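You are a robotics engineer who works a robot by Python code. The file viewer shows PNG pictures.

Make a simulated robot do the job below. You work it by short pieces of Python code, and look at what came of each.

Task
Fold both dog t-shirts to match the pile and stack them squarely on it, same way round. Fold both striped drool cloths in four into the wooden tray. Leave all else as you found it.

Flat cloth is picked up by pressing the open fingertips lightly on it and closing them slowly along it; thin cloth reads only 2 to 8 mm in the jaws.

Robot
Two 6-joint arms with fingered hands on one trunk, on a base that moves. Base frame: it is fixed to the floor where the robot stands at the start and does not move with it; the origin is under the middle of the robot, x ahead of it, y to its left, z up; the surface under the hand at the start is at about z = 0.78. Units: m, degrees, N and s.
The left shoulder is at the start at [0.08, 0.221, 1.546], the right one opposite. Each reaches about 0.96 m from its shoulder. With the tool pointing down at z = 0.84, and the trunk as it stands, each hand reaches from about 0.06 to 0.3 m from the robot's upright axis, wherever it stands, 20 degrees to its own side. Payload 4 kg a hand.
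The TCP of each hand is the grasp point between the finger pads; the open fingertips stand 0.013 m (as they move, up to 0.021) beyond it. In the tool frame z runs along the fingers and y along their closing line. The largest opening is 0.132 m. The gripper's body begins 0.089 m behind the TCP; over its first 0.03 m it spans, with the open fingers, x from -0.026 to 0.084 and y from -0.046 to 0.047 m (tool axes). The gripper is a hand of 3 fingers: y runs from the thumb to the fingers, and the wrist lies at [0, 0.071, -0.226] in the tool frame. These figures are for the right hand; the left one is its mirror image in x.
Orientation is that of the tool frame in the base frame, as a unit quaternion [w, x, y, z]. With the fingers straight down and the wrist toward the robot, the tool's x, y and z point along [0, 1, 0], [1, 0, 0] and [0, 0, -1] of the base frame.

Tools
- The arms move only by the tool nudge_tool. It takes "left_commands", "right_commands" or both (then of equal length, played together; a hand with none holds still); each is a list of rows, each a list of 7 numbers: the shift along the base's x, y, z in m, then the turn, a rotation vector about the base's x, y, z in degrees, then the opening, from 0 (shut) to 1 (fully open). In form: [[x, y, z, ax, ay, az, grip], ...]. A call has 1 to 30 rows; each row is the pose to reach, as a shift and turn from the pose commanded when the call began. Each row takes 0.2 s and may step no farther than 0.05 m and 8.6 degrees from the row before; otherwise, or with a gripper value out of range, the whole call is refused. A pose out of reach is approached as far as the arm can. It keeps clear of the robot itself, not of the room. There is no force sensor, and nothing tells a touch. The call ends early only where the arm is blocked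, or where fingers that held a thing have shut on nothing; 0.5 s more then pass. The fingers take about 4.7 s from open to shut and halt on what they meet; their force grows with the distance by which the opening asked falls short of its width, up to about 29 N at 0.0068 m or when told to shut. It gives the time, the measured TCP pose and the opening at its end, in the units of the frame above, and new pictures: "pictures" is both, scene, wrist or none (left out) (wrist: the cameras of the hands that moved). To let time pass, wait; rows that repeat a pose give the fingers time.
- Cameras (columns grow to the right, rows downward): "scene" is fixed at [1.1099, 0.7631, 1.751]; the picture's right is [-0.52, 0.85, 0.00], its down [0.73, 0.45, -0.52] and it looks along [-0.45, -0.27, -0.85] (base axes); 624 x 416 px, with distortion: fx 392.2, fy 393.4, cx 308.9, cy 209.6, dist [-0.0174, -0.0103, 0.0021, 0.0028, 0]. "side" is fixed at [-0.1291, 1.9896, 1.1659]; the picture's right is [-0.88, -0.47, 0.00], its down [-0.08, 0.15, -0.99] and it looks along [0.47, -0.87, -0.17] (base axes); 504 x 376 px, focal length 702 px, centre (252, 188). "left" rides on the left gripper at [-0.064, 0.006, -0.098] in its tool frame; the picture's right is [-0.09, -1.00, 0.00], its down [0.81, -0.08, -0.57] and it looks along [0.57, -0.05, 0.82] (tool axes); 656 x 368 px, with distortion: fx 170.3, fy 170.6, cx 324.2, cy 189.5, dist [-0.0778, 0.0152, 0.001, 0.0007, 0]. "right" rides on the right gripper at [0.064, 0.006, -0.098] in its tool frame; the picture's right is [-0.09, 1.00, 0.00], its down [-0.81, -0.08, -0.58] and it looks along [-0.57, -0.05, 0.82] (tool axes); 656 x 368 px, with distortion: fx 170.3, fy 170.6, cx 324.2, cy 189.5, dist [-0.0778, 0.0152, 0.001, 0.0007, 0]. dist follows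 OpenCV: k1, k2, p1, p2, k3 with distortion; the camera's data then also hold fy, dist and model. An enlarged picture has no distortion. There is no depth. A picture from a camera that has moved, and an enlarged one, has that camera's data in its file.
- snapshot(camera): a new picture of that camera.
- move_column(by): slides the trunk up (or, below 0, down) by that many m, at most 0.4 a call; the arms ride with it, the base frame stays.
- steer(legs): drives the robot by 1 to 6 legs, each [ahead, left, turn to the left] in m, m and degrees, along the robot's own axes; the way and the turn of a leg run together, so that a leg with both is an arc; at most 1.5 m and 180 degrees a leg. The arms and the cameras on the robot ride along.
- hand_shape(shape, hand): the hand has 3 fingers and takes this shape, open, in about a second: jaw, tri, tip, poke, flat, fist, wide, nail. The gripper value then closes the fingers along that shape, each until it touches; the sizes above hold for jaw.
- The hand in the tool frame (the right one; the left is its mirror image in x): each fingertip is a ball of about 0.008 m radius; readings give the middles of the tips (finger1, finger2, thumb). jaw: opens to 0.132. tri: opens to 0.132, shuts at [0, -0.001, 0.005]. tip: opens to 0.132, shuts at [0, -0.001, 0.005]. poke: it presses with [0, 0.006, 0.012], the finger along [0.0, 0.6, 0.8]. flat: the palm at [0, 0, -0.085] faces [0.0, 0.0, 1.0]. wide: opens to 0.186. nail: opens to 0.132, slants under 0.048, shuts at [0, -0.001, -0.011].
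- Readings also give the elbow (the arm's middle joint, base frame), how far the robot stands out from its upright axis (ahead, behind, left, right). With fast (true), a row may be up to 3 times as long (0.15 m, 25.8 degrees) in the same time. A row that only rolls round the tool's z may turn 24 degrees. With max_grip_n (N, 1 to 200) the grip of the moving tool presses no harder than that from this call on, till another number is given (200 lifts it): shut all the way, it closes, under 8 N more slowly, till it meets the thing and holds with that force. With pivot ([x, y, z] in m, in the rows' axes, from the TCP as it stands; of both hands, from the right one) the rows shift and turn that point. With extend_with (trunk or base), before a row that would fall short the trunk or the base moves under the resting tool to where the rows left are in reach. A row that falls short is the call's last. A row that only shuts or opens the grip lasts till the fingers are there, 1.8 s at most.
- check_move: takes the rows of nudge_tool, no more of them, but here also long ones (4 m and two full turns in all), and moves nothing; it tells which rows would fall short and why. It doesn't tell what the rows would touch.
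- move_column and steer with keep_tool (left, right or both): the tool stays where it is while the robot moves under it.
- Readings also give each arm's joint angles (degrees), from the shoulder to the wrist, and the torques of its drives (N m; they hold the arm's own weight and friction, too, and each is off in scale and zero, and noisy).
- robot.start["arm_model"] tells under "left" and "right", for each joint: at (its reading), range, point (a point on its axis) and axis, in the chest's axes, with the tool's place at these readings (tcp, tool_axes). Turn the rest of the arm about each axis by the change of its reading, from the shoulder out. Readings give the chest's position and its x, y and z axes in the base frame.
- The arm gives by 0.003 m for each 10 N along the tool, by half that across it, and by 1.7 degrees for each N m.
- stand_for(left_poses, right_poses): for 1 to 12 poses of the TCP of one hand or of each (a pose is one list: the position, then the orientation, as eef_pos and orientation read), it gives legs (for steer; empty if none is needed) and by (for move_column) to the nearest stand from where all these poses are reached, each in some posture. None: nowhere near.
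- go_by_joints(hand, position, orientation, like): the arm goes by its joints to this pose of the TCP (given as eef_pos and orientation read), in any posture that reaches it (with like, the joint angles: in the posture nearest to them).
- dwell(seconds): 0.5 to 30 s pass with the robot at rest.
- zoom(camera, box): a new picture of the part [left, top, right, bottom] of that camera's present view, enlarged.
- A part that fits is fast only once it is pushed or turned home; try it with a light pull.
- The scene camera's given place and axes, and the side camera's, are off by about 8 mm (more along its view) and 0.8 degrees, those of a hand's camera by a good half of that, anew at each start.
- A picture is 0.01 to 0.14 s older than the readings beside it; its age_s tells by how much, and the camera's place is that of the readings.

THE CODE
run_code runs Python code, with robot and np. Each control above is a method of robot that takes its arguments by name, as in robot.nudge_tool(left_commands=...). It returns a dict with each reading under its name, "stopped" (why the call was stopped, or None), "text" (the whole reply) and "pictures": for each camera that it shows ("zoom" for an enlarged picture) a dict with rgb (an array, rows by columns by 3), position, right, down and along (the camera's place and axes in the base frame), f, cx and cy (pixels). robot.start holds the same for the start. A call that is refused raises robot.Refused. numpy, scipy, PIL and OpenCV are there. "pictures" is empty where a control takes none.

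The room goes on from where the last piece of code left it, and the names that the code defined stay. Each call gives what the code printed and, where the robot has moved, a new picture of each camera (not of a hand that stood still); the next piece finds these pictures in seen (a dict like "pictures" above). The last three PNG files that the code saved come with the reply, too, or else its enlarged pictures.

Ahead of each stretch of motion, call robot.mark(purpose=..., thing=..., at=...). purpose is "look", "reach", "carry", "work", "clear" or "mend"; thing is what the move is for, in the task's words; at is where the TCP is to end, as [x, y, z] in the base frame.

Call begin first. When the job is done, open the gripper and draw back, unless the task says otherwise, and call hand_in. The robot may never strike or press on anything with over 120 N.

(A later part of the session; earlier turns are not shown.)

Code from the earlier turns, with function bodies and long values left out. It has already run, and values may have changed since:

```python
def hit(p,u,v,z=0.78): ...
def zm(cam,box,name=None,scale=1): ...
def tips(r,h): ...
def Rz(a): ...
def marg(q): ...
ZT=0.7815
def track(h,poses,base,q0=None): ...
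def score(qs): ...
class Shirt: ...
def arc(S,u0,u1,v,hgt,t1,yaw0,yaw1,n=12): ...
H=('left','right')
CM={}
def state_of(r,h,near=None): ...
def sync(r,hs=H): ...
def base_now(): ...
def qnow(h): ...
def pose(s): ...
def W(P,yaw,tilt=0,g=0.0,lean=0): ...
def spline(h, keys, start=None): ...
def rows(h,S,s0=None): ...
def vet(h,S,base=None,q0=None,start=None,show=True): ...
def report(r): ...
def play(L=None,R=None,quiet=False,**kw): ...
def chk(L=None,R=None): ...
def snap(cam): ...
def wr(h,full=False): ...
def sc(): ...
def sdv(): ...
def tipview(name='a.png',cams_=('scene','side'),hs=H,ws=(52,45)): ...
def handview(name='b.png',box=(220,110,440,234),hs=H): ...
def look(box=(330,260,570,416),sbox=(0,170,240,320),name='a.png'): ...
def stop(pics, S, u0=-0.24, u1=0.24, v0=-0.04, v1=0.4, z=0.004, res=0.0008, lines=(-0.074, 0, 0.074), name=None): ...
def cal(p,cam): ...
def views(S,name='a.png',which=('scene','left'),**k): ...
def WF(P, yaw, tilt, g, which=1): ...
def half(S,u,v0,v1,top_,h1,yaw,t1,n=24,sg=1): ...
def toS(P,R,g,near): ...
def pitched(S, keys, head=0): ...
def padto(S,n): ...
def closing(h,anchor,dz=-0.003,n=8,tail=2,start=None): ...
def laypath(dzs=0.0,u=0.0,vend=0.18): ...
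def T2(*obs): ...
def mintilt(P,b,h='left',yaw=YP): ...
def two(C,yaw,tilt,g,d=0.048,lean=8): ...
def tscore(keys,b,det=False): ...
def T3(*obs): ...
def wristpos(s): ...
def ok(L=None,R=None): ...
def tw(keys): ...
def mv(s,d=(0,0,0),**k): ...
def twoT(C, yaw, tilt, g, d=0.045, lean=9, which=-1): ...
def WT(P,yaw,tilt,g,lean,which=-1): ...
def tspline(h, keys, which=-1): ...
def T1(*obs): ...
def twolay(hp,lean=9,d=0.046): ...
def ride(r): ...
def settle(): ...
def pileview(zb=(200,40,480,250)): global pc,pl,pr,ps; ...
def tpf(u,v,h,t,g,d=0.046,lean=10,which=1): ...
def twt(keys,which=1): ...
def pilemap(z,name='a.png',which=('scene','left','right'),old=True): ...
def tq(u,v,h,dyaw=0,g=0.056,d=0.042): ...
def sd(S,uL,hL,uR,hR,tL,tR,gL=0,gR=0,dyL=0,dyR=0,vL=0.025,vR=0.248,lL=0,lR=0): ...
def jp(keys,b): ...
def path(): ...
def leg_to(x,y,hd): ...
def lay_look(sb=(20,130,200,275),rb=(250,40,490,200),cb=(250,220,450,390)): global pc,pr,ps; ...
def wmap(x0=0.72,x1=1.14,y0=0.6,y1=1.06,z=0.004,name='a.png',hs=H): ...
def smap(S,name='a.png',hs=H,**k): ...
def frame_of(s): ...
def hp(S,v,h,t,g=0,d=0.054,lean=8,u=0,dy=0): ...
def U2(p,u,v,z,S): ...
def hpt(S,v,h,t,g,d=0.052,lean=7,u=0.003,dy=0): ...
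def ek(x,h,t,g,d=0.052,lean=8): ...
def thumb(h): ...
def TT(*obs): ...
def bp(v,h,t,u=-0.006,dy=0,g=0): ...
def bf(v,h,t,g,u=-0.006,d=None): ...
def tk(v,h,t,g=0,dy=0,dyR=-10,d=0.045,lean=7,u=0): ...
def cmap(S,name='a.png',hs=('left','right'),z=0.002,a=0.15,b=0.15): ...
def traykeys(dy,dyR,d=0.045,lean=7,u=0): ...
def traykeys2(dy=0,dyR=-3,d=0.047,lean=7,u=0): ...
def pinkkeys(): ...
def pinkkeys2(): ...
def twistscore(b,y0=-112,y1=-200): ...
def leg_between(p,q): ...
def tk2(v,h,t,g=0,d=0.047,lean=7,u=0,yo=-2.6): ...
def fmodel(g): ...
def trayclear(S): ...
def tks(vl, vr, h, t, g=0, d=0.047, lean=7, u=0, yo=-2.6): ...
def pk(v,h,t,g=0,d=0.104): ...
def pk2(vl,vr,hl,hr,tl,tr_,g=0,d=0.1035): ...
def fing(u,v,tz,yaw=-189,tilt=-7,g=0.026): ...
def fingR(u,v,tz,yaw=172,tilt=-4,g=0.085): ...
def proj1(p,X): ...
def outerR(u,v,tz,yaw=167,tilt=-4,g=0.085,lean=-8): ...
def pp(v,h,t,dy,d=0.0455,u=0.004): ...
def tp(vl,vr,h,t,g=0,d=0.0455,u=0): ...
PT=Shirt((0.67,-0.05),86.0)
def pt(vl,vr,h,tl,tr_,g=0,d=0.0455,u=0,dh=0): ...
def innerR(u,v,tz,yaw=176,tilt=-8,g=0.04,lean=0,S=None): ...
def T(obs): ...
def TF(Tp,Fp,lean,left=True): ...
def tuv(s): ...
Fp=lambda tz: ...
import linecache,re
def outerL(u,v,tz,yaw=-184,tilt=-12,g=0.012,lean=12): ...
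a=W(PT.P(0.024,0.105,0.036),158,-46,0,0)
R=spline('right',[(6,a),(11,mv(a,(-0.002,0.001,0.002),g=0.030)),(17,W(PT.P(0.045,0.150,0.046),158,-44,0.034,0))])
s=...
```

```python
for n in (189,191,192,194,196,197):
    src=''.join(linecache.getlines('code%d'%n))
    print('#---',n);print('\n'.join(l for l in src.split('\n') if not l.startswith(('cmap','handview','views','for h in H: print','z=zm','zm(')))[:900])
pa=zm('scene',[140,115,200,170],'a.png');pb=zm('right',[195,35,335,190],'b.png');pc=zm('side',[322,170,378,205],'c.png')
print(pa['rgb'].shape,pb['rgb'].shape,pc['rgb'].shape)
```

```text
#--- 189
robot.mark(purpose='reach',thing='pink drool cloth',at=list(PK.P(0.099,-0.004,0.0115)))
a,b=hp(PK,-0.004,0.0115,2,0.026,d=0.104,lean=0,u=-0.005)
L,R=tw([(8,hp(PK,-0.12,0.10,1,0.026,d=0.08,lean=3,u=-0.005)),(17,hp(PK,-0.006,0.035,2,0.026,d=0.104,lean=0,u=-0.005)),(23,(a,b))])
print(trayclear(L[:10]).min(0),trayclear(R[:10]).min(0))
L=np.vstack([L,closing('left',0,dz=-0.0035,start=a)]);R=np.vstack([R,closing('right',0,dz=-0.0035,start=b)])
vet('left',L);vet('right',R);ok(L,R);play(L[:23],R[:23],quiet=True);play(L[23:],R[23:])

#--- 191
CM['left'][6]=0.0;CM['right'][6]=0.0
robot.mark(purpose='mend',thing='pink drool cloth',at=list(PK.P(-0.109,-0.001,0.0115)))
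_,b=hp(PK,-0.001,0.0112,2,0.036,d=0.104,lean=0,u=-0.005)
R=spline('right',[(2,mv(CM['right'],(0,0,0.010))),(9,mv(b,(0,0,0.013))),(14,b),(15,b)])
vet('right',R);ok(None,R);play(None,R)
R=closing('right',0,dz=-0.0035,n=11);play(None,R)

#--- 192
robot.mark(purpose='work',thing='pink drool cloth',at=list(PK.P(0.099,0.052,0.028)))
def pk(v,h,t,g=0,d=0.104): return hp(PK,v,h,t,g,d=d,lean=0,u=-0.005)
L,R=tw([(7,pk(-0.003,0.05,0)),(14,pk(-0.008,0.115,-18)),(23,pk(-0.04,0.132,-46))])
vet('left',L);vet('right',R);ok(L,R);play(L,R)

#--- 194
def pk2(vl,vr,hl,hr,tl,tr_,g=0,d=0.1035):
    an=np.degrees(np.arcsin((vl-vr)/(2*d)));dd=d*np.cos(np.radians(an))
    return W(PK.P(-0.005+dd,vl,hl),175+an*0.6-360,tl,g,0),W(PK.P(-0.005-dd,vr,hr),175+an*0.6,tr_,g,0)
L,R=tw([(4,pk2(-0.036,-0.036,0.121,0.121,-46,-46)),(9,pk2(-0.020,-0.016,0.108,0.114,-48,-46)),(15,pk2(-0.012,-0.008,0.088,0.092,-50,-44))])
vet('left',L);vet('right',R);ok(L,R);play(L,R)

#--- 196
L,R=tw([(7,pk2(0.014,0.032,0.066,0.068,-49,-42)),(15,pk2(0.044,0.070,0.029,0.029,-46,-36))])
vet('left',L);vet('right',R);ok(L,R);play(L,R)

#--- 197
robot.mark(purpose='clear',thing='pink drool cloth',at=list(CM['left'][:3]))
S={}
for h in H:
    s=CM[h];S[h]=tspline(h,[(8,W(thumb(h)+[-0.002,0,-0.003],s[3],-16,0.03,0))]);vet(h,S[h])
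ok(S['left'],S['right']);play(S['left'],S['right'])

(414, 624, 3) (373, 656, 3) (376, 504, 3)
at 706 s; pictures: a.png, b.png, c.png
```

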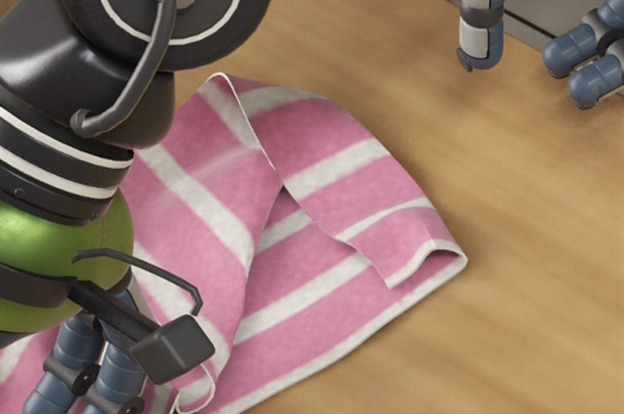

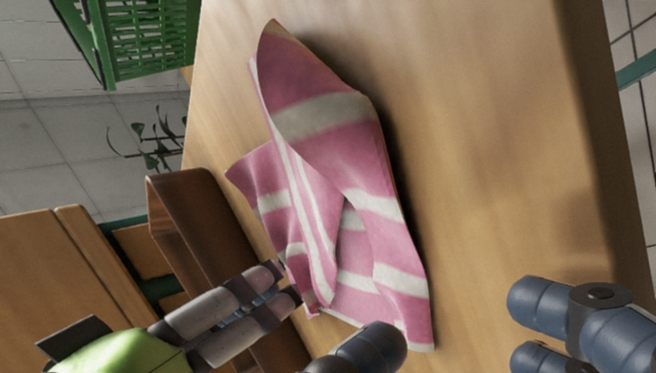

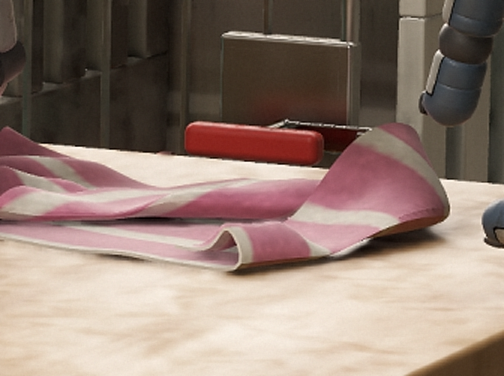

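```python
print('AO',T([(cal(pa,'scene'),390,290),(cal(pb,'right'),375,283)]),T([(cal(pa,'scene'),390,290),(cal(pc,'side'),186,248)]))
print('nose',T([(cal(pa,'scene'),467,262),(cal(pb,'right'),432,348)]),T([(cal(pa,'scene'),467,262),(cal(pc,'side'),243,262)]))
print('2nd stripe edge',T([(cal(pa,'scene'),345,240),(cal(pb,'right'),375,268)]))
print('3rd stripe edge',T([(cal(pa,'scene'),290,190),(cal(pb,'right'),345,192)]))
print('tip',T([(cal(pa,'scene'),218,73),(cal(pb,'right'),258,58)]))
print(base_now())
for nm,s in (('R hang',W([0.72,-0.1,ZT+0.27],80,0,0,0)),('R end',W([0.70,-0.15,ZT+0.02],80,0,0,0)),('R end tilt',W([0.70,-0.15,ZT+0.02],80,10,0,0)),('R45',W([0.62,-0.12,ZT+0.02],45,10,0,0))):
    print(nm);vet('right',spline('right',[(30,s)]))
```

```text
AO [ 0.0354  0.0355 -0.0036] [0.0513 0.037  0.0018]
nose [0.0683 0.0644 0.0012] [0.0682 0.0663 0.0027]
2nd stripe edge [0.0188 0.042  0.0035]
3rd stripe edge [-0.02    0.0475  0.0055]
tip [-0.0701  0.0654  0.0295]
(0.1955, -0.0116, -6.0, 1.4151)
R hang
right step 0.016 4.5 margin [ 25.  61.  49.  81. -22.  73.] min|q5| 97.0 dq 3.0 end [ -30.   30.   95.  -52. -137.  -92.]
R end
right step 0.012 4.5 margin [25. 61. 62. 81.  7. 91.] min|q5| 97.0 dq 3.0 end [ -25.   17.   73.  -36. -108.  -66.]
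R end tilt
right step 0.012 4.7 margin [25. 61. 60. 81. 10. 89.] min|q5| 97.0 dq 3.0 end [ -21.   14.   79.  -28. -104.  -69.]
R45
right step 0.008 6.3 margin [25. 61. 57. 81. -9. 93.] min|q5| 97.0 dq 4.0 end [ -26.    5.   90.  -14. -122.  -30.]
at 706 s; pictures: none, as the robot has not moved
```

```python
def fR(u,v,tz,yaw=166,tilt=-22,g=0.024,lean=-3): return WT(PT.P(u,v,tz+0.008),yaw,tilt,g,lean,1)
def low(s): 
    F=fmodel(s[6]);return round(min((pose(s)[0]+F[:,:3]@pose(s)[1].T)[:,2]-ZT-F[:,3]),4)
R=spline('right',[(5,fR(0.040,0.115,0.036,162,-34,0.028)),(11,fR(0.035,0.050,0.024)),(15,fR(0.035,0.049,0.0016)),(16,fR(0.035,0.049,0.0014))])
R2=spline('right',[(14,fR(0.050,0.112,0.0012)),(19,fR(0.052,0.135,0.03))],start=R[-1])
R=np.vstack([R,R2])
print([low(s) for s in R]);print(tuv(R[15]))
vet('right',R);ok(None,R)
robot.mark(purpose='mend',thing='pink drool cloth: roll its turned-back end open',at=R[-1][:3].tolist())
r=play(None,R[:16],quiet=True)
zm('right',[220,110,440,234],'b.png')
r=play(None,R[16:])
cmap(PT,'a.png',hs=('scene','left','right'));z=zm('side',[295,150,405,225],'c.png')
```

```text
[np.float64(0.0096), np.float64(0.0145), np.float64(0.0206), np.float64(0.0261), np.float64(0.0293), np.float64(0.0303), np.float64(0.0303), np.float64(0.0293), np.float64(0.0275), np.float64(0.0249), np.float64(0.0215), np.float64(0.0159), np.float64(0.0086), np.float64(0.0021), np.float64(-0.0009), np.float64(-0.0011), np.float64(-0.0011), np.float64(-0.0011), np.float64(-0.0011), np.float64(-0.0012), np.float64(-0.0012), np.float64(-0.0012), np.float64(-0.0012), np.float64(-0.0012), np.float64(-0.0013), np.float64(-0.0013), np.float64(-0.0013), np.float64(-0.0013), np.float64(-0.0013), np.float64(-0.0013), np.float64(0.0017), np.float64(0.0088), np.float64(0.0173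), np.float64(0.0245), np.float64(0.0275)]
[array([0.0232, 0.0511, 0.0008]), array([0.0468, 0.0469, 0.002 ]), array([0.0276, 0.0121, 0.0177])]
right step 0.015 3.0 margin [25. 56. 45. 81. 18. 69.] min|q5| 61.0 dq 5.0 end [-66. -10. 102. -61. -76. -97.]
right hand would fall short: row 7, 8, 9, 10, 11, 12, 13, 14, 15, 16, 17, 18, 19, 20, 21 (row 7: the arm would meet the other arm; short by 0.015 m and 3.0 degrees; another posture of the arm reaches the last pose; with extend_with the robot looks for a place from which the rows are in reach)
right fingertips at the last pose, as now bent (base frame): [[0.534, 0.001, 0.815], [0.539, 0.024, 0.818], [0.58, 0.0, 0.837]]
Traceback (most recent call last):
  File "code255", line 8, in <module>
    vet('right',R);ok(None,R)
                   ~~^^^^^^^^
  File "code62", line 10, in ok
    if 'every row' not in t: print(t);raise RuntimeError('not in reach')
                                      ^^^^^^^^^^^^^^^^^^^^^^^^^^^^^^^^^^
RuntimeError: not in reach
at 706 s; pictures: scene, side
```

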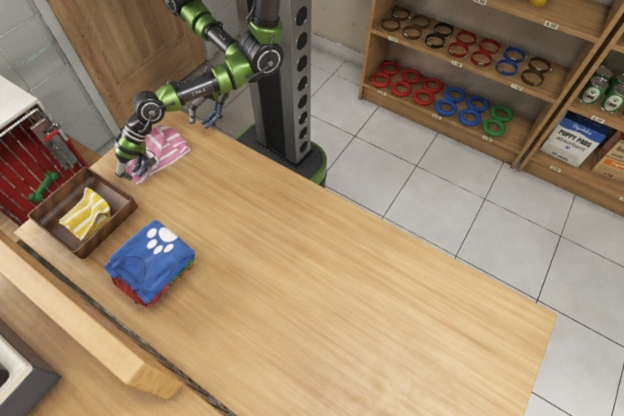

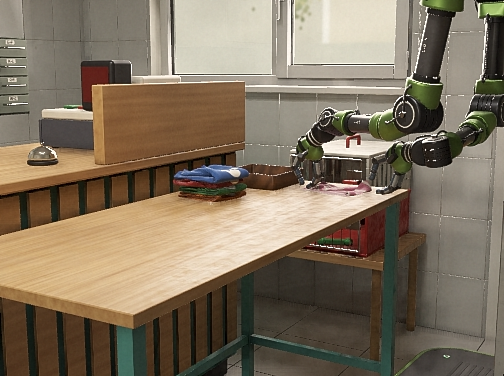

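```python
def fR(u,v,tz,yaw=186,tilt=-24,g=0.024,lean=-5): return WT(PT.P(u,v,tz+0.008),yaw,tilt,g,lean,1)
R=spline('right',[(5,fR(0.038,0.115,0.036,174,-34,0.028)),(11,fR(0.034,0.050,0.024)),(15,fR(0.034,0.050,0.0024)),(16,fR(0.034,0.050,0.0022))])
R2=spline('right',[(14,fR(0.048,0.112,0.0020)),(19,fR(0.050,0.135,0.03))],start=R[-1])
R=np.vstack([R,R2])
print(min(low(s) for s in R));print(tuv(R[15]))
vet('right',R);ok(None,R)
robot.mark(purpose='mend',thing='pink drool cloth: roll its turned-back end open',at=R[-1][:3].tolist())
r=play(None,R[:16],quiet=True)
zm('right',[220,110,440,234],'b.png')
r=play(None,R[16:])
cmap(PT,'a.png',hs=('scene','left','right'));z=zm('side',[295,150,405,225],'c.png')
```

```text
-0.0017
[array([0.0222, 0.0479, 0.0012]), array([0.0458, 0.0521, 0.0032]), array([0.0389, 0.0132, 0.0197])]
right step 0.015 5.2 margin [25. 48. 39. 81. 18. 53.] min|q5| 38.0 dq 9.0 end [ -62.  -18.  108.  -57.  -52. -106.]
left [ 0.7799 -0.0509  0.8012] [-184.   -11.9   12. ] err [-0.5 -0.1  0.3] open 0.0122 tipz [0.0007 0.0069 0.0104] q [-22.5, 5.9, 0.0, 83.3, -19.6, -39.0, -140.1]
right [0.5557 0.0098 0.8312] [186.  -24.1  -5.2] err [ 0.2 -0.1 -1.2] open 0.0234 tipz [0.0271 0.0294 0.0468] q [-61.9, -17.9, 0.0, 107.8, -56.9, -52.3, -105.8]
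t 713.6 base [0.1955, -0.0115, -6.0] cz 1.4151 stopped None
at 714 s; pictures: scene, right, side, b.png, a.png, c.png
```

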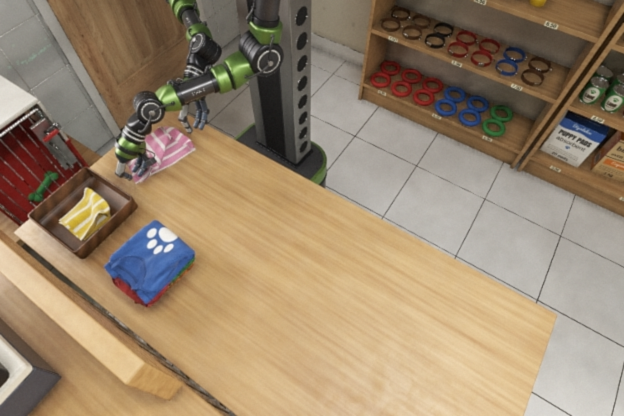

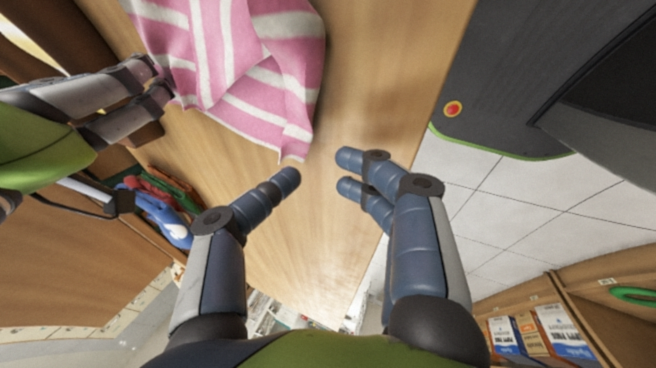

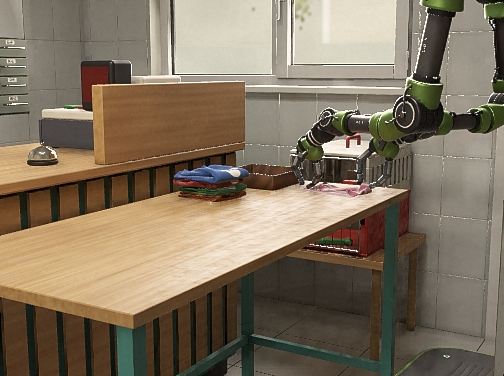

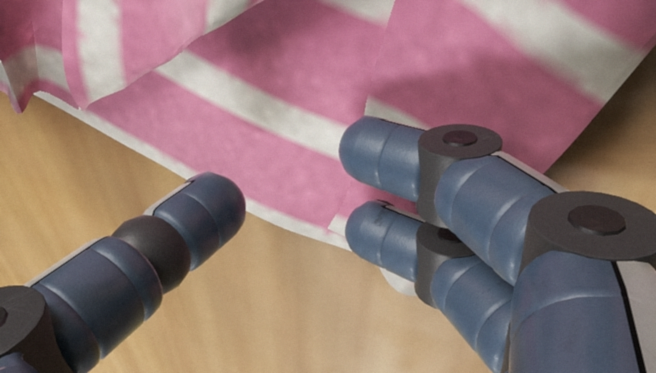

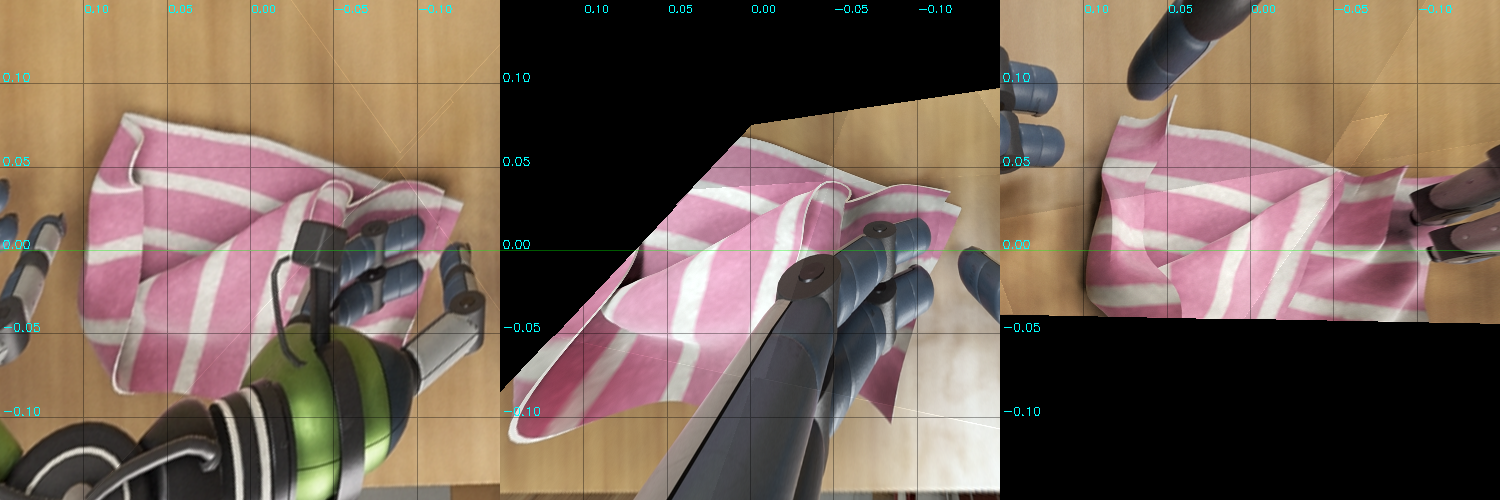

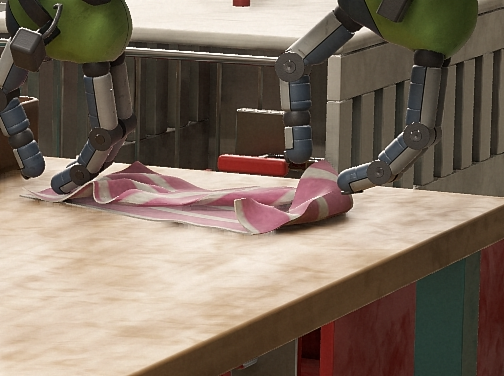

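```python
pa=zm('scene',[140,115,200,170],'a.png');pb=zm('right',[205,70,365,190],'b.png');pc=zm('side',[322,170,378,205],'c.png')
```

```text
at 714 s; pictures: a.png, b.png, c.png
```

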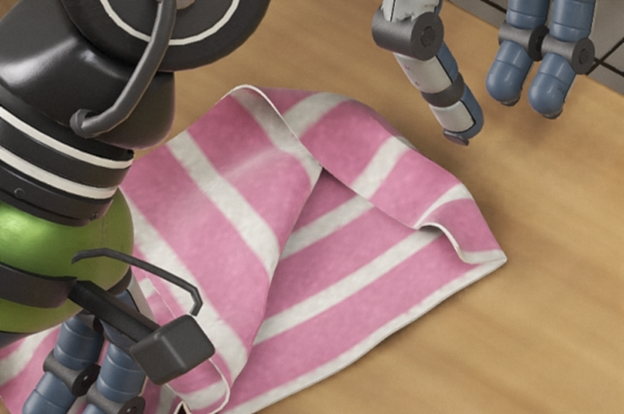

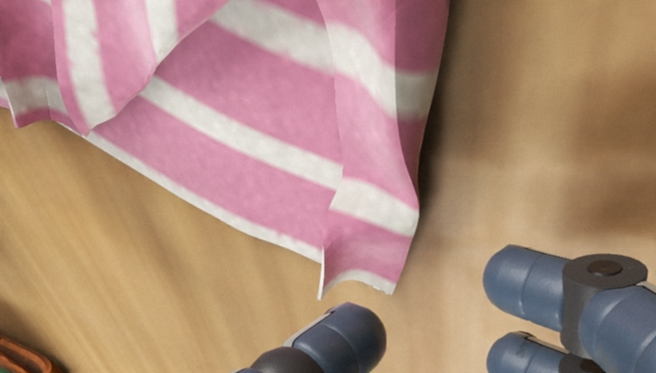

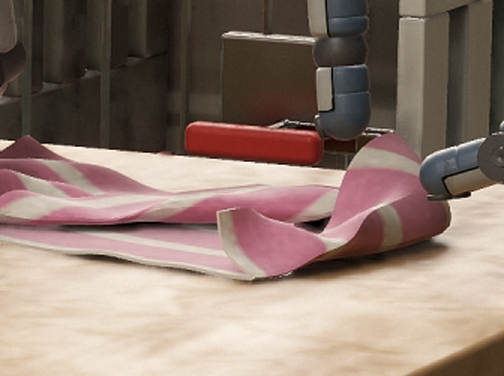

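```python
print('AO',T([(cal(pb,'right'),319,299),(cal(pc,'side'),218,211)]),T([(cal(pa,'scene'),463,262),(cal(pc,'side'),218,211)]))
print('nose',T([(cal(pa,'scene'),506,260),(cal(pb,'right'),392,294)]),T([(cal(pa,'scene'),506,260),(cal(pc,'side'),255,278)]))
print('edge2',T([(cal(pa,'scene'),443,228),(cal(pb,'right'),324,245)]))
print('2nd stripe edge',T([(cal(pa,'scene'),418,226),(cal(pb,'right'),335,195)]))
def hu(p,x,y,h): 
    X=hit(p,x,y,ZT+h);return np.round(PT.uv(X),4)
print('B flap edge',hu(cal(pa,'scene'),135,160,0.004),hu(cal(pa,'scene'),228,92,0.025),hu(cal(pa,'scene'),228,92,0.01))
pl=zm('left',[60,120,340,300],'a.png')
```

```text
AO [0.0747 0.0619 0.0221] [0.0783 0.0596 0.0196]
nose [0.0815 0.0764 0.0001] [0.0802 0.077  0.0008]
edge2 [0.0584 0.0644 0.016 ]
2nd stripe edge [0.044  0.0638 0.0083]
B flap edge [-0.0871  0.0209] [-0.0635  0.0625] [-0.078   0.0696]
at 714 s; pictures: a.png
```

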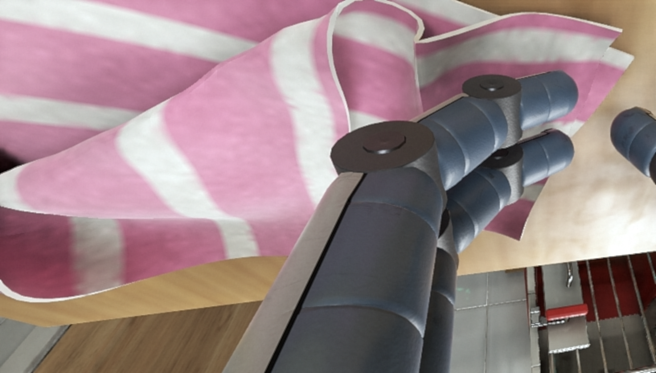

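```python
aL=W(PT.P(0.066,0.068,0.05),-192,0,0.044,0)
aR=W(PT.P(-0.072,0.016,0.048),150,2,0.028,0)
R=spline('right',[(4,W(PT.P(0.02,0.10,0.072),182,-20,0.026,-4)),(11,W(PT.P(-0.058,0.04,0.070),160,-4,0.028,-1)),(16,aR)])
s=CM['left']
L=spline('left',[(4,mv(s,(0,0.002,0.03))),(7,W(PT.P(0.03,-0.085,0.065),-185,-9,0.02,10)),(15,W(PT.P(0.064,0.05,0.066),-191,-1,0.042,2)),(19,aL)])
R=padto(R,len(L))
vet('left',L);vet('right',R);ok(L,R)
robot.mark(purpose='reach',thing='pink drool cloth: two corners of its near edge',at=PT.P(0.066,0.068,0.015).tolist())
r=play(L,R)
cmap(PT,'a.png',hs=('scene','left','right'));handview('b.png',box=(200,100,460,246));z=zm('side',[295,150,405,225],'c.png')
```

```text
left step 0.022 2.0 margin [ 79.  52.  33. 144.  53.  16.] min|q5| 38.0 dq 3.0 end [ -28.  -14.  113.  -16.  -62. -155.]
right step 0.017 4.5 margin [ 45.  48.  34. 107.  39.  43.] min|q5| 52.0 dq 4.0 end [ -30.   -1.  100.  -31.  -76. -125.]
left [0.6066 0.0206 0.8307] [-192.    -0.     0.2] err [-0.2  0.  -0.8] open 0.0432 tipz [0.0369 0.036  0.037 ] q [-28.7, -14.4, 0.0, 113.1, -16.4, -61.8, -154.3]
right [ 0.6497 -0.1204  0.8278] [1.502e+02 2.100e+00 1.000e-01] err [ 0.7  0.3 -1.7] open 0.0259 tipz [0.0335 0.0344 0.0334] q [-29.9, -1.3, 0.0, 100.5, -30.7, -76.5, -125.1]
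t 717.9 base [0.1955, -0.0116, -6.0] cz 1.4151 stopped None
at 718 s; pictures: scene, right, left, side, a.png, b.png, c.png
```

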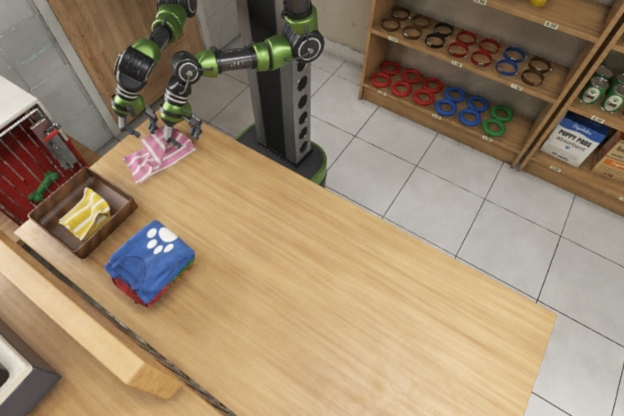

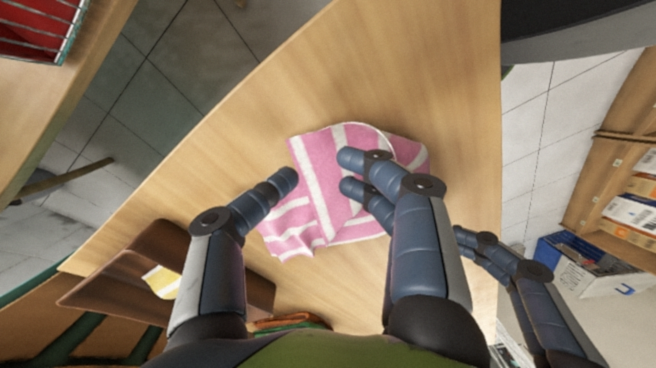

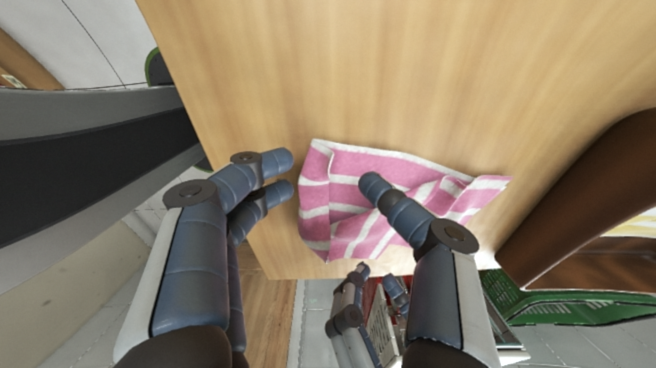

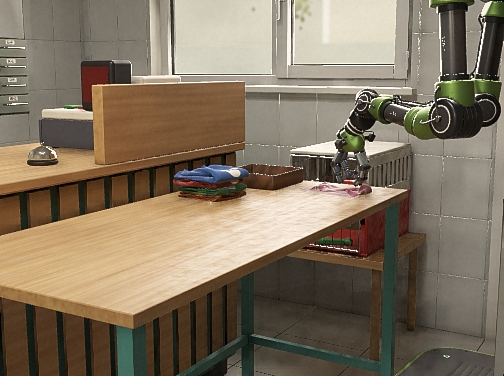

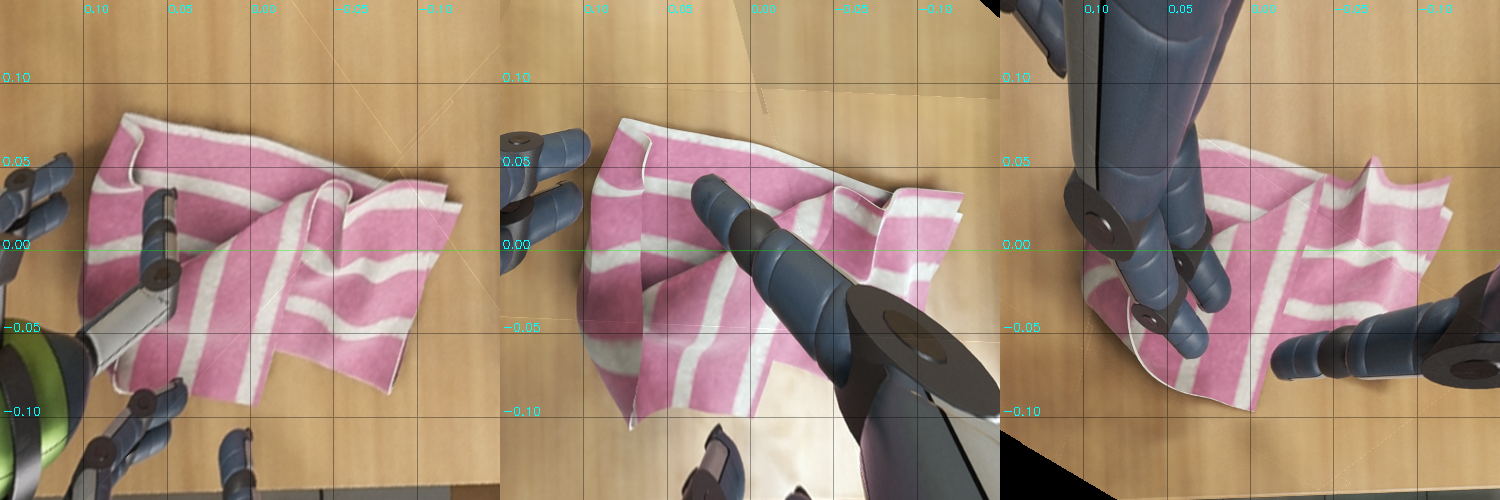

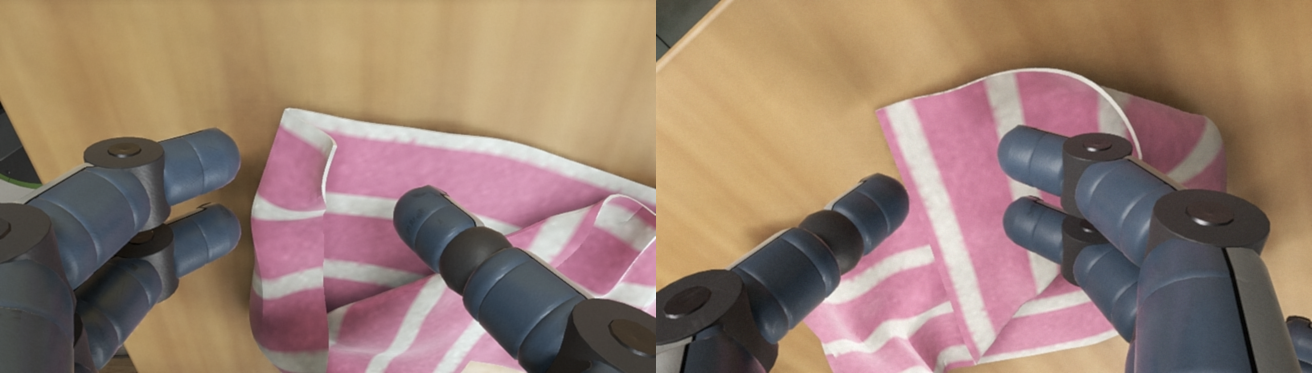

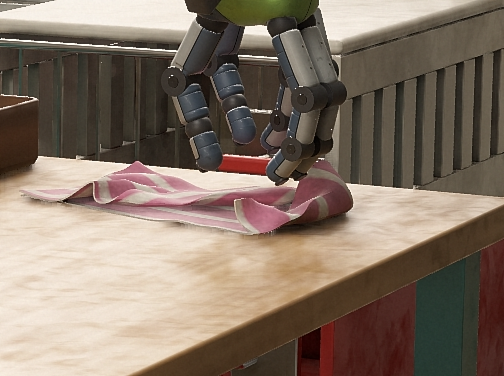

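```python
aL=W(PT.P(0.064,0.071,0.0168),-192,0,0.044,0)
aR=WT(PT.P(-0.0815,0.0065,0.0078),150,2,0.028,0,-1);print(tuv(aR),aR[2]-ZT,tuv(aL))
L=spline('left',[(7,aL)]);L=np.vstack([L,spline('left',[(12,mv(aL,g=0))],start=aL)]);L=padto(L,21)
R=spline('right',[(7,aR),(8,aR)]);R=np.vstack([R,closing('right',0,dz=-0.0035,n=9,start=aR)]);R=padto(R,21)
vet('left',L);vet('right',R);ok(L,R)
r=play(L,R)
handview('b.png',box=(240,115,420,216));z=zm('side',[295,150,405,225],'c.png');zm('scene',[120,110,210,190],'a.png')
for h in H: print(h,[np.r_[PT.uv(t),t[2]-ZT].round(4) for t in tips(r,h)])
```

```text
[array([-0.0726,  0.0522,  0.0004]), array([-0.051 ,  0.0417,  0.0004]), array([-0.0815,  0.0065, -0.0002])] 0.01258280198388273 [array([0.0564, 0.1029, 0.0038]), array([0.0801, 0.0995, 0.0038]), array([0.0598, 0.0408, 0.0048])]
left step 0.007 0.0 margin [ 78.  52.  34. 146.  53.  17.] min|q5| 56.0 dq 1.0 end [ -29.  -14.  107.  -18.  -56. -152.]
right step 0.008 0.0 margin [ 76.  63.  47. 132.  39.  47.] min|q5| 71.0 dq 1.0 end [ -31.   -3.   95.  -32.  -71. -121.]
left [0.6033 0.0187 0.7976] [-1.92e+02 -1.00e-01  1.00e-01] err [-0.3 -0.1 -0.7] open 0.0042 tipz [0.0063 0.0046 0.008 ] q [-29.3, -14.5, 0.0, 107.6, -17.8, -56.7, -151.7]
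right [ 0.6391 -0.1191  0.7928] [ 1.502e+02  2.000e+00 -1.000e-01] err [0.6 0.6 2.2] open 0.0077 tipz [-0.0005  0.0003  0.0027] q [-30.6, -2.7, 0.0, 96.0, -31.7, -71.8, -121.3]
t 723.7 base [0.1955, -0.0116, -6.0] cz 1.4151 stopped None
left [array([0.0767, 0.073 , 0.0143]), array([0.0534, 0.0785, 0.0126]), array([0.0639, 0.0691, 0.016 ])]
right [array([-0.0795,  0.0377,  0.0075]), array([-0.0577,  0.0275,  0.0083]), array([-0.0736,  0.022 ,  0.0107])]
at 724 s; pictures: scene, right, left, side, b.png, c.png, a.png
```

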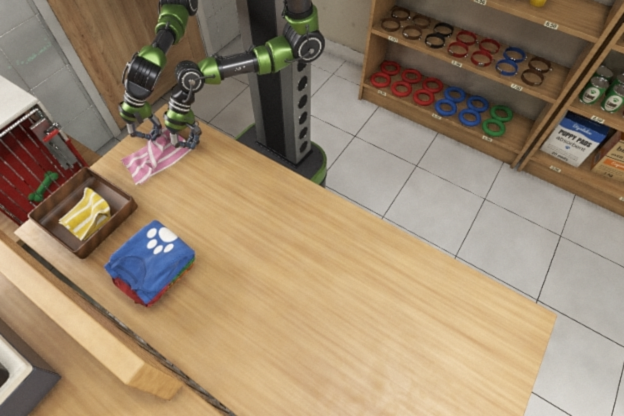

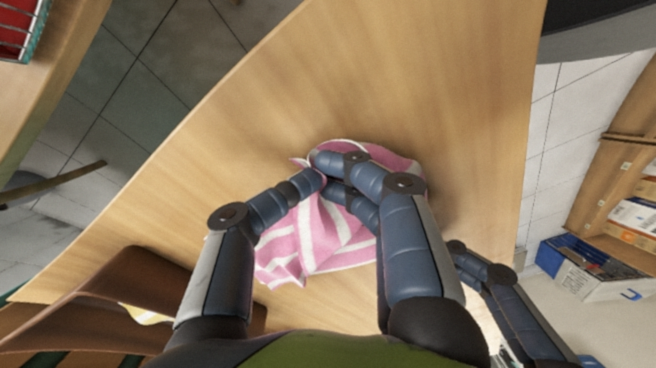

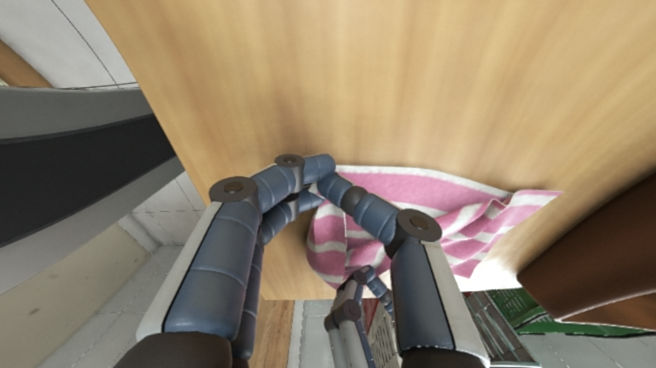

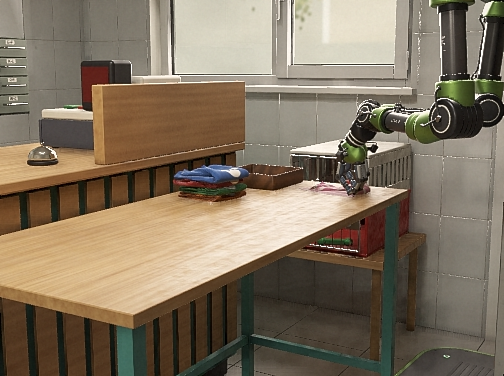

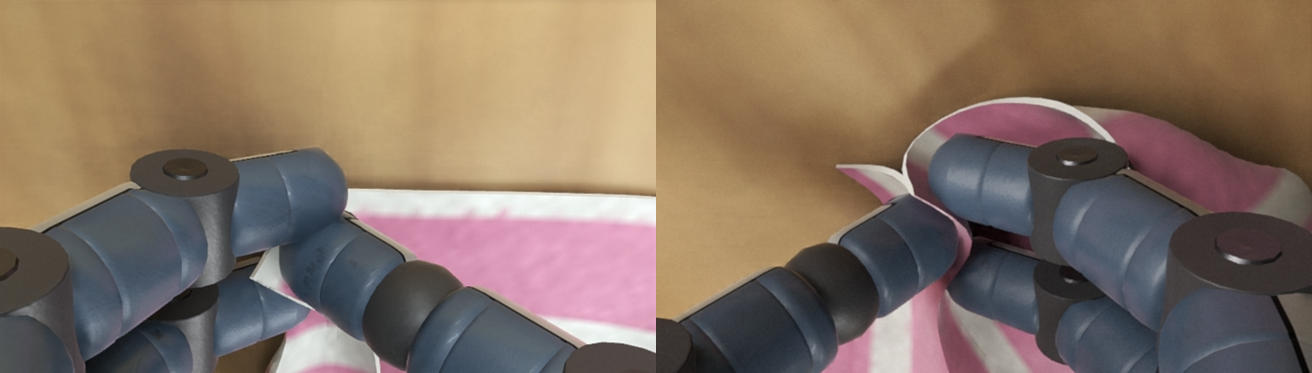

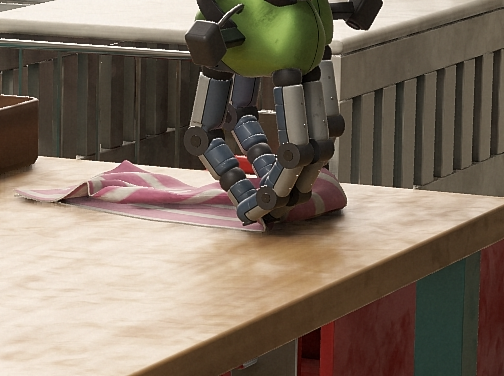

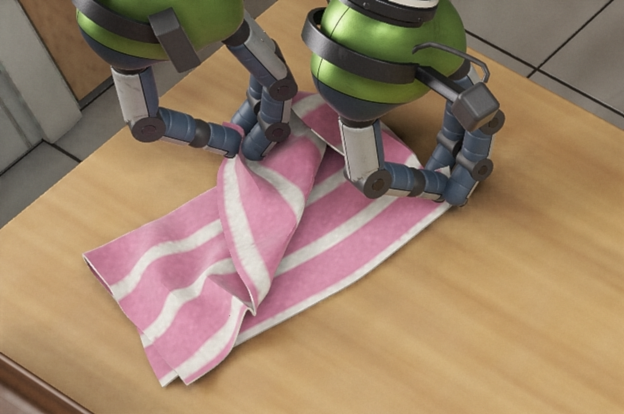

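```python
def pr_(c,th,h,d,yl,yr,tl=0,tr_=0,ll=0,lr=0,dh=0,g=0):
    n=np.array([-np.sin(np.radians(th)),np.cos(np.radians(th))])
    return W(np.r_[np.array(c)+n*d/2,ZT+h+dh/2],yl,tl,g,ll),W(np.r_[np.array(c)-n*d/2,ZT+h-dh/2],yr,tr_,g,lr)
print((CM['left'][:2]+CM['right'][:2])/2,np.linalg.norm(CM['left'][:2]-CM['right'][:2]))
K=[(3,(mv(CM['left'],(0,0,0.008)),mv(CM['right'],(0,0,0.010)))),(10,pr_((0.624,-0.045),17,0.075,0.158,-182,144))]
L,R=tw(K);vet('left',L);vet('right',R);ok(L,R)
robot.mark(purpose='mend',thing='pink drool cloth: hang it free from two corners',at=[0.585,0.04,ZT+0.28])
r=play(L,R)
handview('b.png',box=(200,100,460,246));z=zm('side',[295,140,405,222],'c.png');zm('scene',[115,95,215,185],'a.png')
for cz in (1.415,1.50,1.56):
  for yr,lr,tr_ in ((125,0,0),(125,0,-15),(135,0,0)):
    a,b=pr_((0.635,-0.03),35,0.28,0.185,-145,yr,0,tr_,0,lr)
    B=list(base_now());B[3]=cz;print(cz,yr,tr_)
    vet('left',spline('left',[(20,a)]),base=tuple(B));vet('right',spline('right',[(20,b)]),base=tuple(B))
```

```text
[ 0.62105762 -0.05043895] 0.14278732863350377
left step 0.01 2.1 margin [ 78.  51.  30. 142.  46.  19.] min|q5| 56.0 dq 2.0 end [ -29.  -15.  117.  -22.  -69. -145.]
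right step 0.011 1.3 margin [ 75.  63.  43. 129.  32.  50.] min|q5| 71.0 dq 2.0 end [ -32.   -1.  104.  -35.  -83. -120.]
left [0.6006 0.0309 0.8559] [-182.1   -0.2   -0.2] err [-0.3  0.4 -0.6] open 0.0037 tipz [0.0646 0.0629 0.0663] q [-30.1, -14.8, 0.0, 117.6, -22.8, -69.4, -144.4]
right [ 0.6474 -0.1208  0.8549] [ 1.439e+02 -2.000e-01  1.000e-01] err [ 0.3 -0.3 -1.6] open 0.0074 tipz [0.0614 0.0621 0.065 ] q [-31.7, -1.1, 0.0, 104.3, -35.0, -83.0, -120.2]
t 726.4 base [0.1955, -0.0116, -6.0] cz 1.4151 stopped None
1.415 125 0
left step 0.015 2.8 margin [ 72.  51.   8. 118.  -5.  27.] min|q5| 69.0 dq 4.0 end [ -35.    2.  139.  -46. -120. -136.]
right step 0.016 1.4 margin [ 75.  65.  34. 118.  -2.  45.] min|q5| 83.0 dq 3.0 end [ -32.   20.  113.  -46. -117. -127.]
1.415 125 -15
left step 0.015 2.8 margin [ 72.  51.   8. 118.  -5.  27.] min|q5| 69.0 dq 4.0 end [ -35.    2.  139.  -46. -120. -136.]
right step 0.016 1.8 margin [ 68.  65.  34. 103.   5.  47.] min|q5| 83.0 dq 2.0 end [ -39.   17.  113.  -61. -110. -125.]
1.415 135 0
left step 0.015 2.8 margin [ 72.  51.   8. 118.  -5.  27.] min|q5| 69.0 dq 4.0 end [ -35.    2.  139.  -46. -120. -136.]
right step 0.016 0.7 margin [ 75.  65.  31. 123.   3.  39.] min|q5| 83.0 dq 2.0 end [ -32.   19.  116.  -41. -112. -133.]
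1.5 125 0
left step 0.015 2.8 margin [ 72.  51.  16. 123.   8.  34.] min|q5| 56.0 dq 4.0 end [ -35.   -7.  131.  -41. -107. -123.]
right step 0.016 1.4 margin [ 75.  65.  40. 122.   8.  55.] min|q5| 71.0 dq 3.0 end [ -32.   14.  107.  -42. -107. -117.]
1.5 125 -15
left step 0.015 2.8 margin [ 72.  51.  16. 123.   8.  34.] min|q5| 56.0 dq 4.0 end [ -35.   -7.  131.  -41. -107. -123.]
right step 0.016 1.8 margin [ 68.  65.  42. 106.  12.  59.] min|q5| 71.0 dq 3.0 end [ -39.   11.  105.  -58. -103. -113.]
1.5 135 0
left step 0.015 2.8 margin [ 72.  51.  16. 123.   8.  34.] min|q5| 56.0 dq 4.0 end [ -35.   -7.  131.  -41. -107. -123.]
right step 0.016 0.7 margin [ 75.  65.  38. 126.  13.  48.] min|q5| 71.0 dq 2.0 end [ -32.   12.  109.  -38. -102. -124.]
1.56 125 0
left step 0.015 2.8 margin [ 72.  52.  23. 125.  16.  39.] min|q5| 47.0 dq 4.0 end [ -35.  -11.  124.  -39.  -99. -116.]
right step 0.016 1.4 margin [ 75.  67.  47. 124.  15.  62.] min|q5| 63.0 dq 3.0 end [ -32.   11.  100.  -40. -100. -110.]
1.56 125 -15
left step 0.015 2.8 margin [ 72.  52.  23. 125.  16.  39.] min|q5| 47.0 dq 4.0 end [ -35.  -11.  124.  -39.  -99. -116.]
right step 0.016 1.8 margin [ 68.  67.  49. 108.  17.  67.] min|q5| 63.0 dq 3.0 end [ -39.    9.   98.  -56.  -98. -105.]
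1.56 135 0
left step 0.015 2.8 margin [ 72.  52.  23. 125.  16.  39.] min|q5| 47.0 dq 4.0 end [ -35.  -11.  124.  -39.  -99. -116.]
right step 0.016 0.7 margin [ 75.  67.  44. 124.  20.  54.] min|q5| 63.0 dq 2.0 end [ -32.    9.  103.  -38.  -95. -118.]
at 726 s; pictures: scene, right, left, side, b.png, c.png, a.png
```

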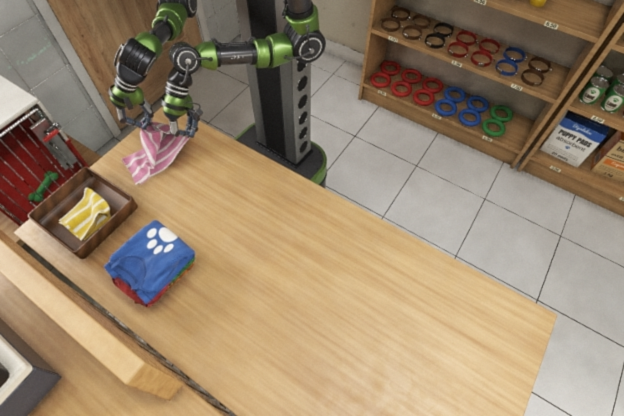

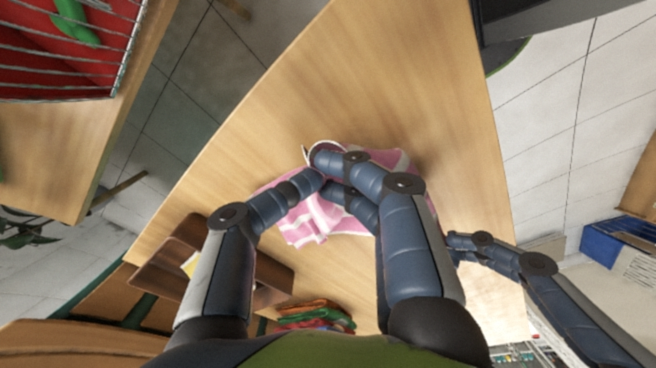

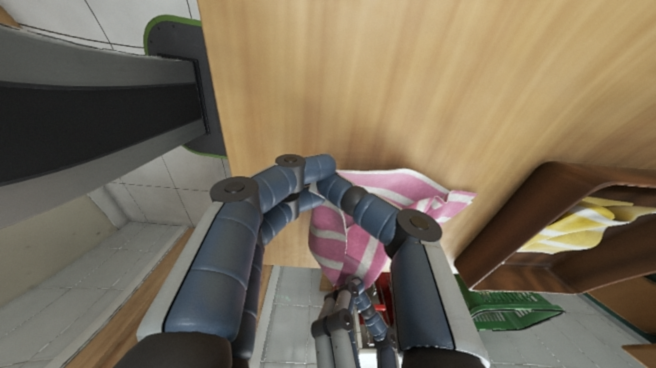

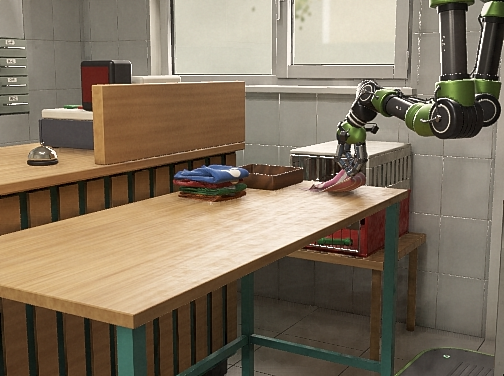

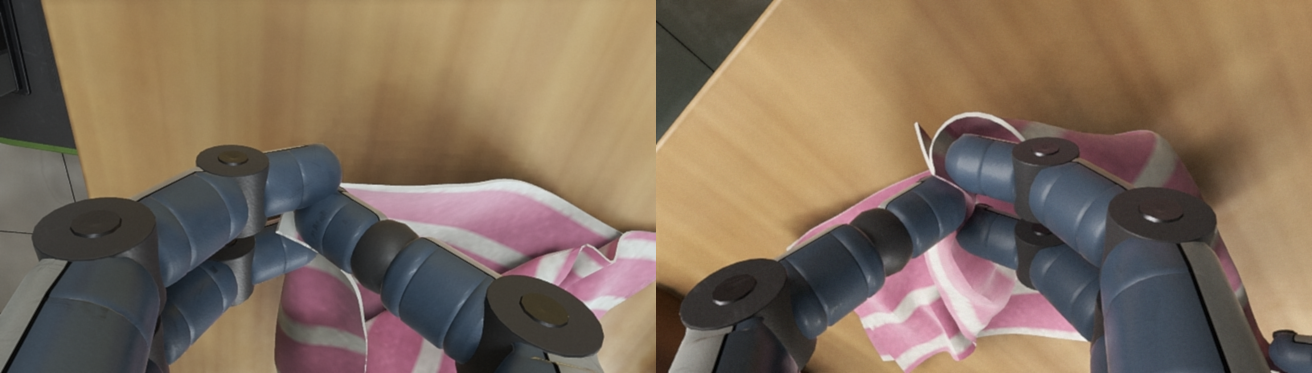

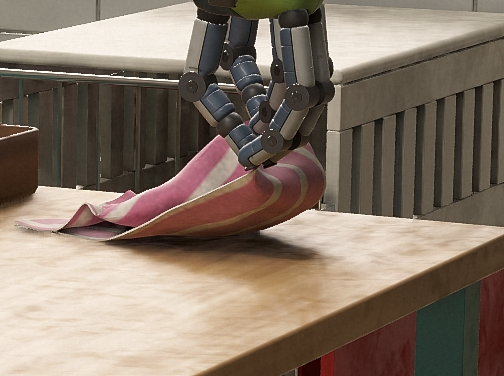

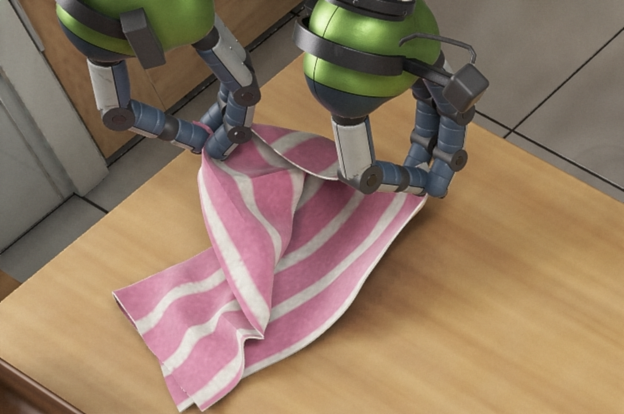

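```python
K=[(12,pr_((0.645,-0.03),33,0.175,0.185,-152,128))]
L,R=tw(K);vet('left',L);vet('right',R);ok(L,R)
r=play(L,R,quiet=True)
r=robot.move_column(by=0.11);print(r['stopped']);ride(r);report(r)
handview('b.png',box=(160,80,500,270));z=zm('side',[275,90,425,215],'c.png');zm('scene',[90,60,240,210],'a.png')
```

```text
left step 0.013 3.7 margin [ 75.  51.  18. 127.  15.  27.] min|q5| 69.0 dq 4.0 end [ -32.   -8.  129.  -37. -100. -127.]
right step 0.014 2.0 margin [ 75.  65.  42. 124.  12.  52.] min|q5| 83.0 dq 3.0 end [ -31.   13.  104.  -40. -103. -117.]
None
left [0.5949 0.0478 1.0647] [-152.3    0.2   -0. ] err [ 0.5 -0.2 -1. ] open 0.0035 tipz [0.2734 0.2722 0.275 ] q [-32.5, -8.4, 0.0, 129.3, -36.6, -99.9, -127.0]
right [ 0.6965 -0.1074  1.0639] [128.2  -0.    0.3] err [ 0.6  0.7 -1.2] open 0.0074 tipz [0.2705 0.271  0.274 ] q [-31.3, 12.6, 0.0, 104.7, -40.1, -103.0, -117.4]
t 731.5 base [0.1955, -0.0116, -6.0] cz 1.5246 stopped None
at 733 s; pictures: scene, right, left, side, b.png, c.png, a.png
```

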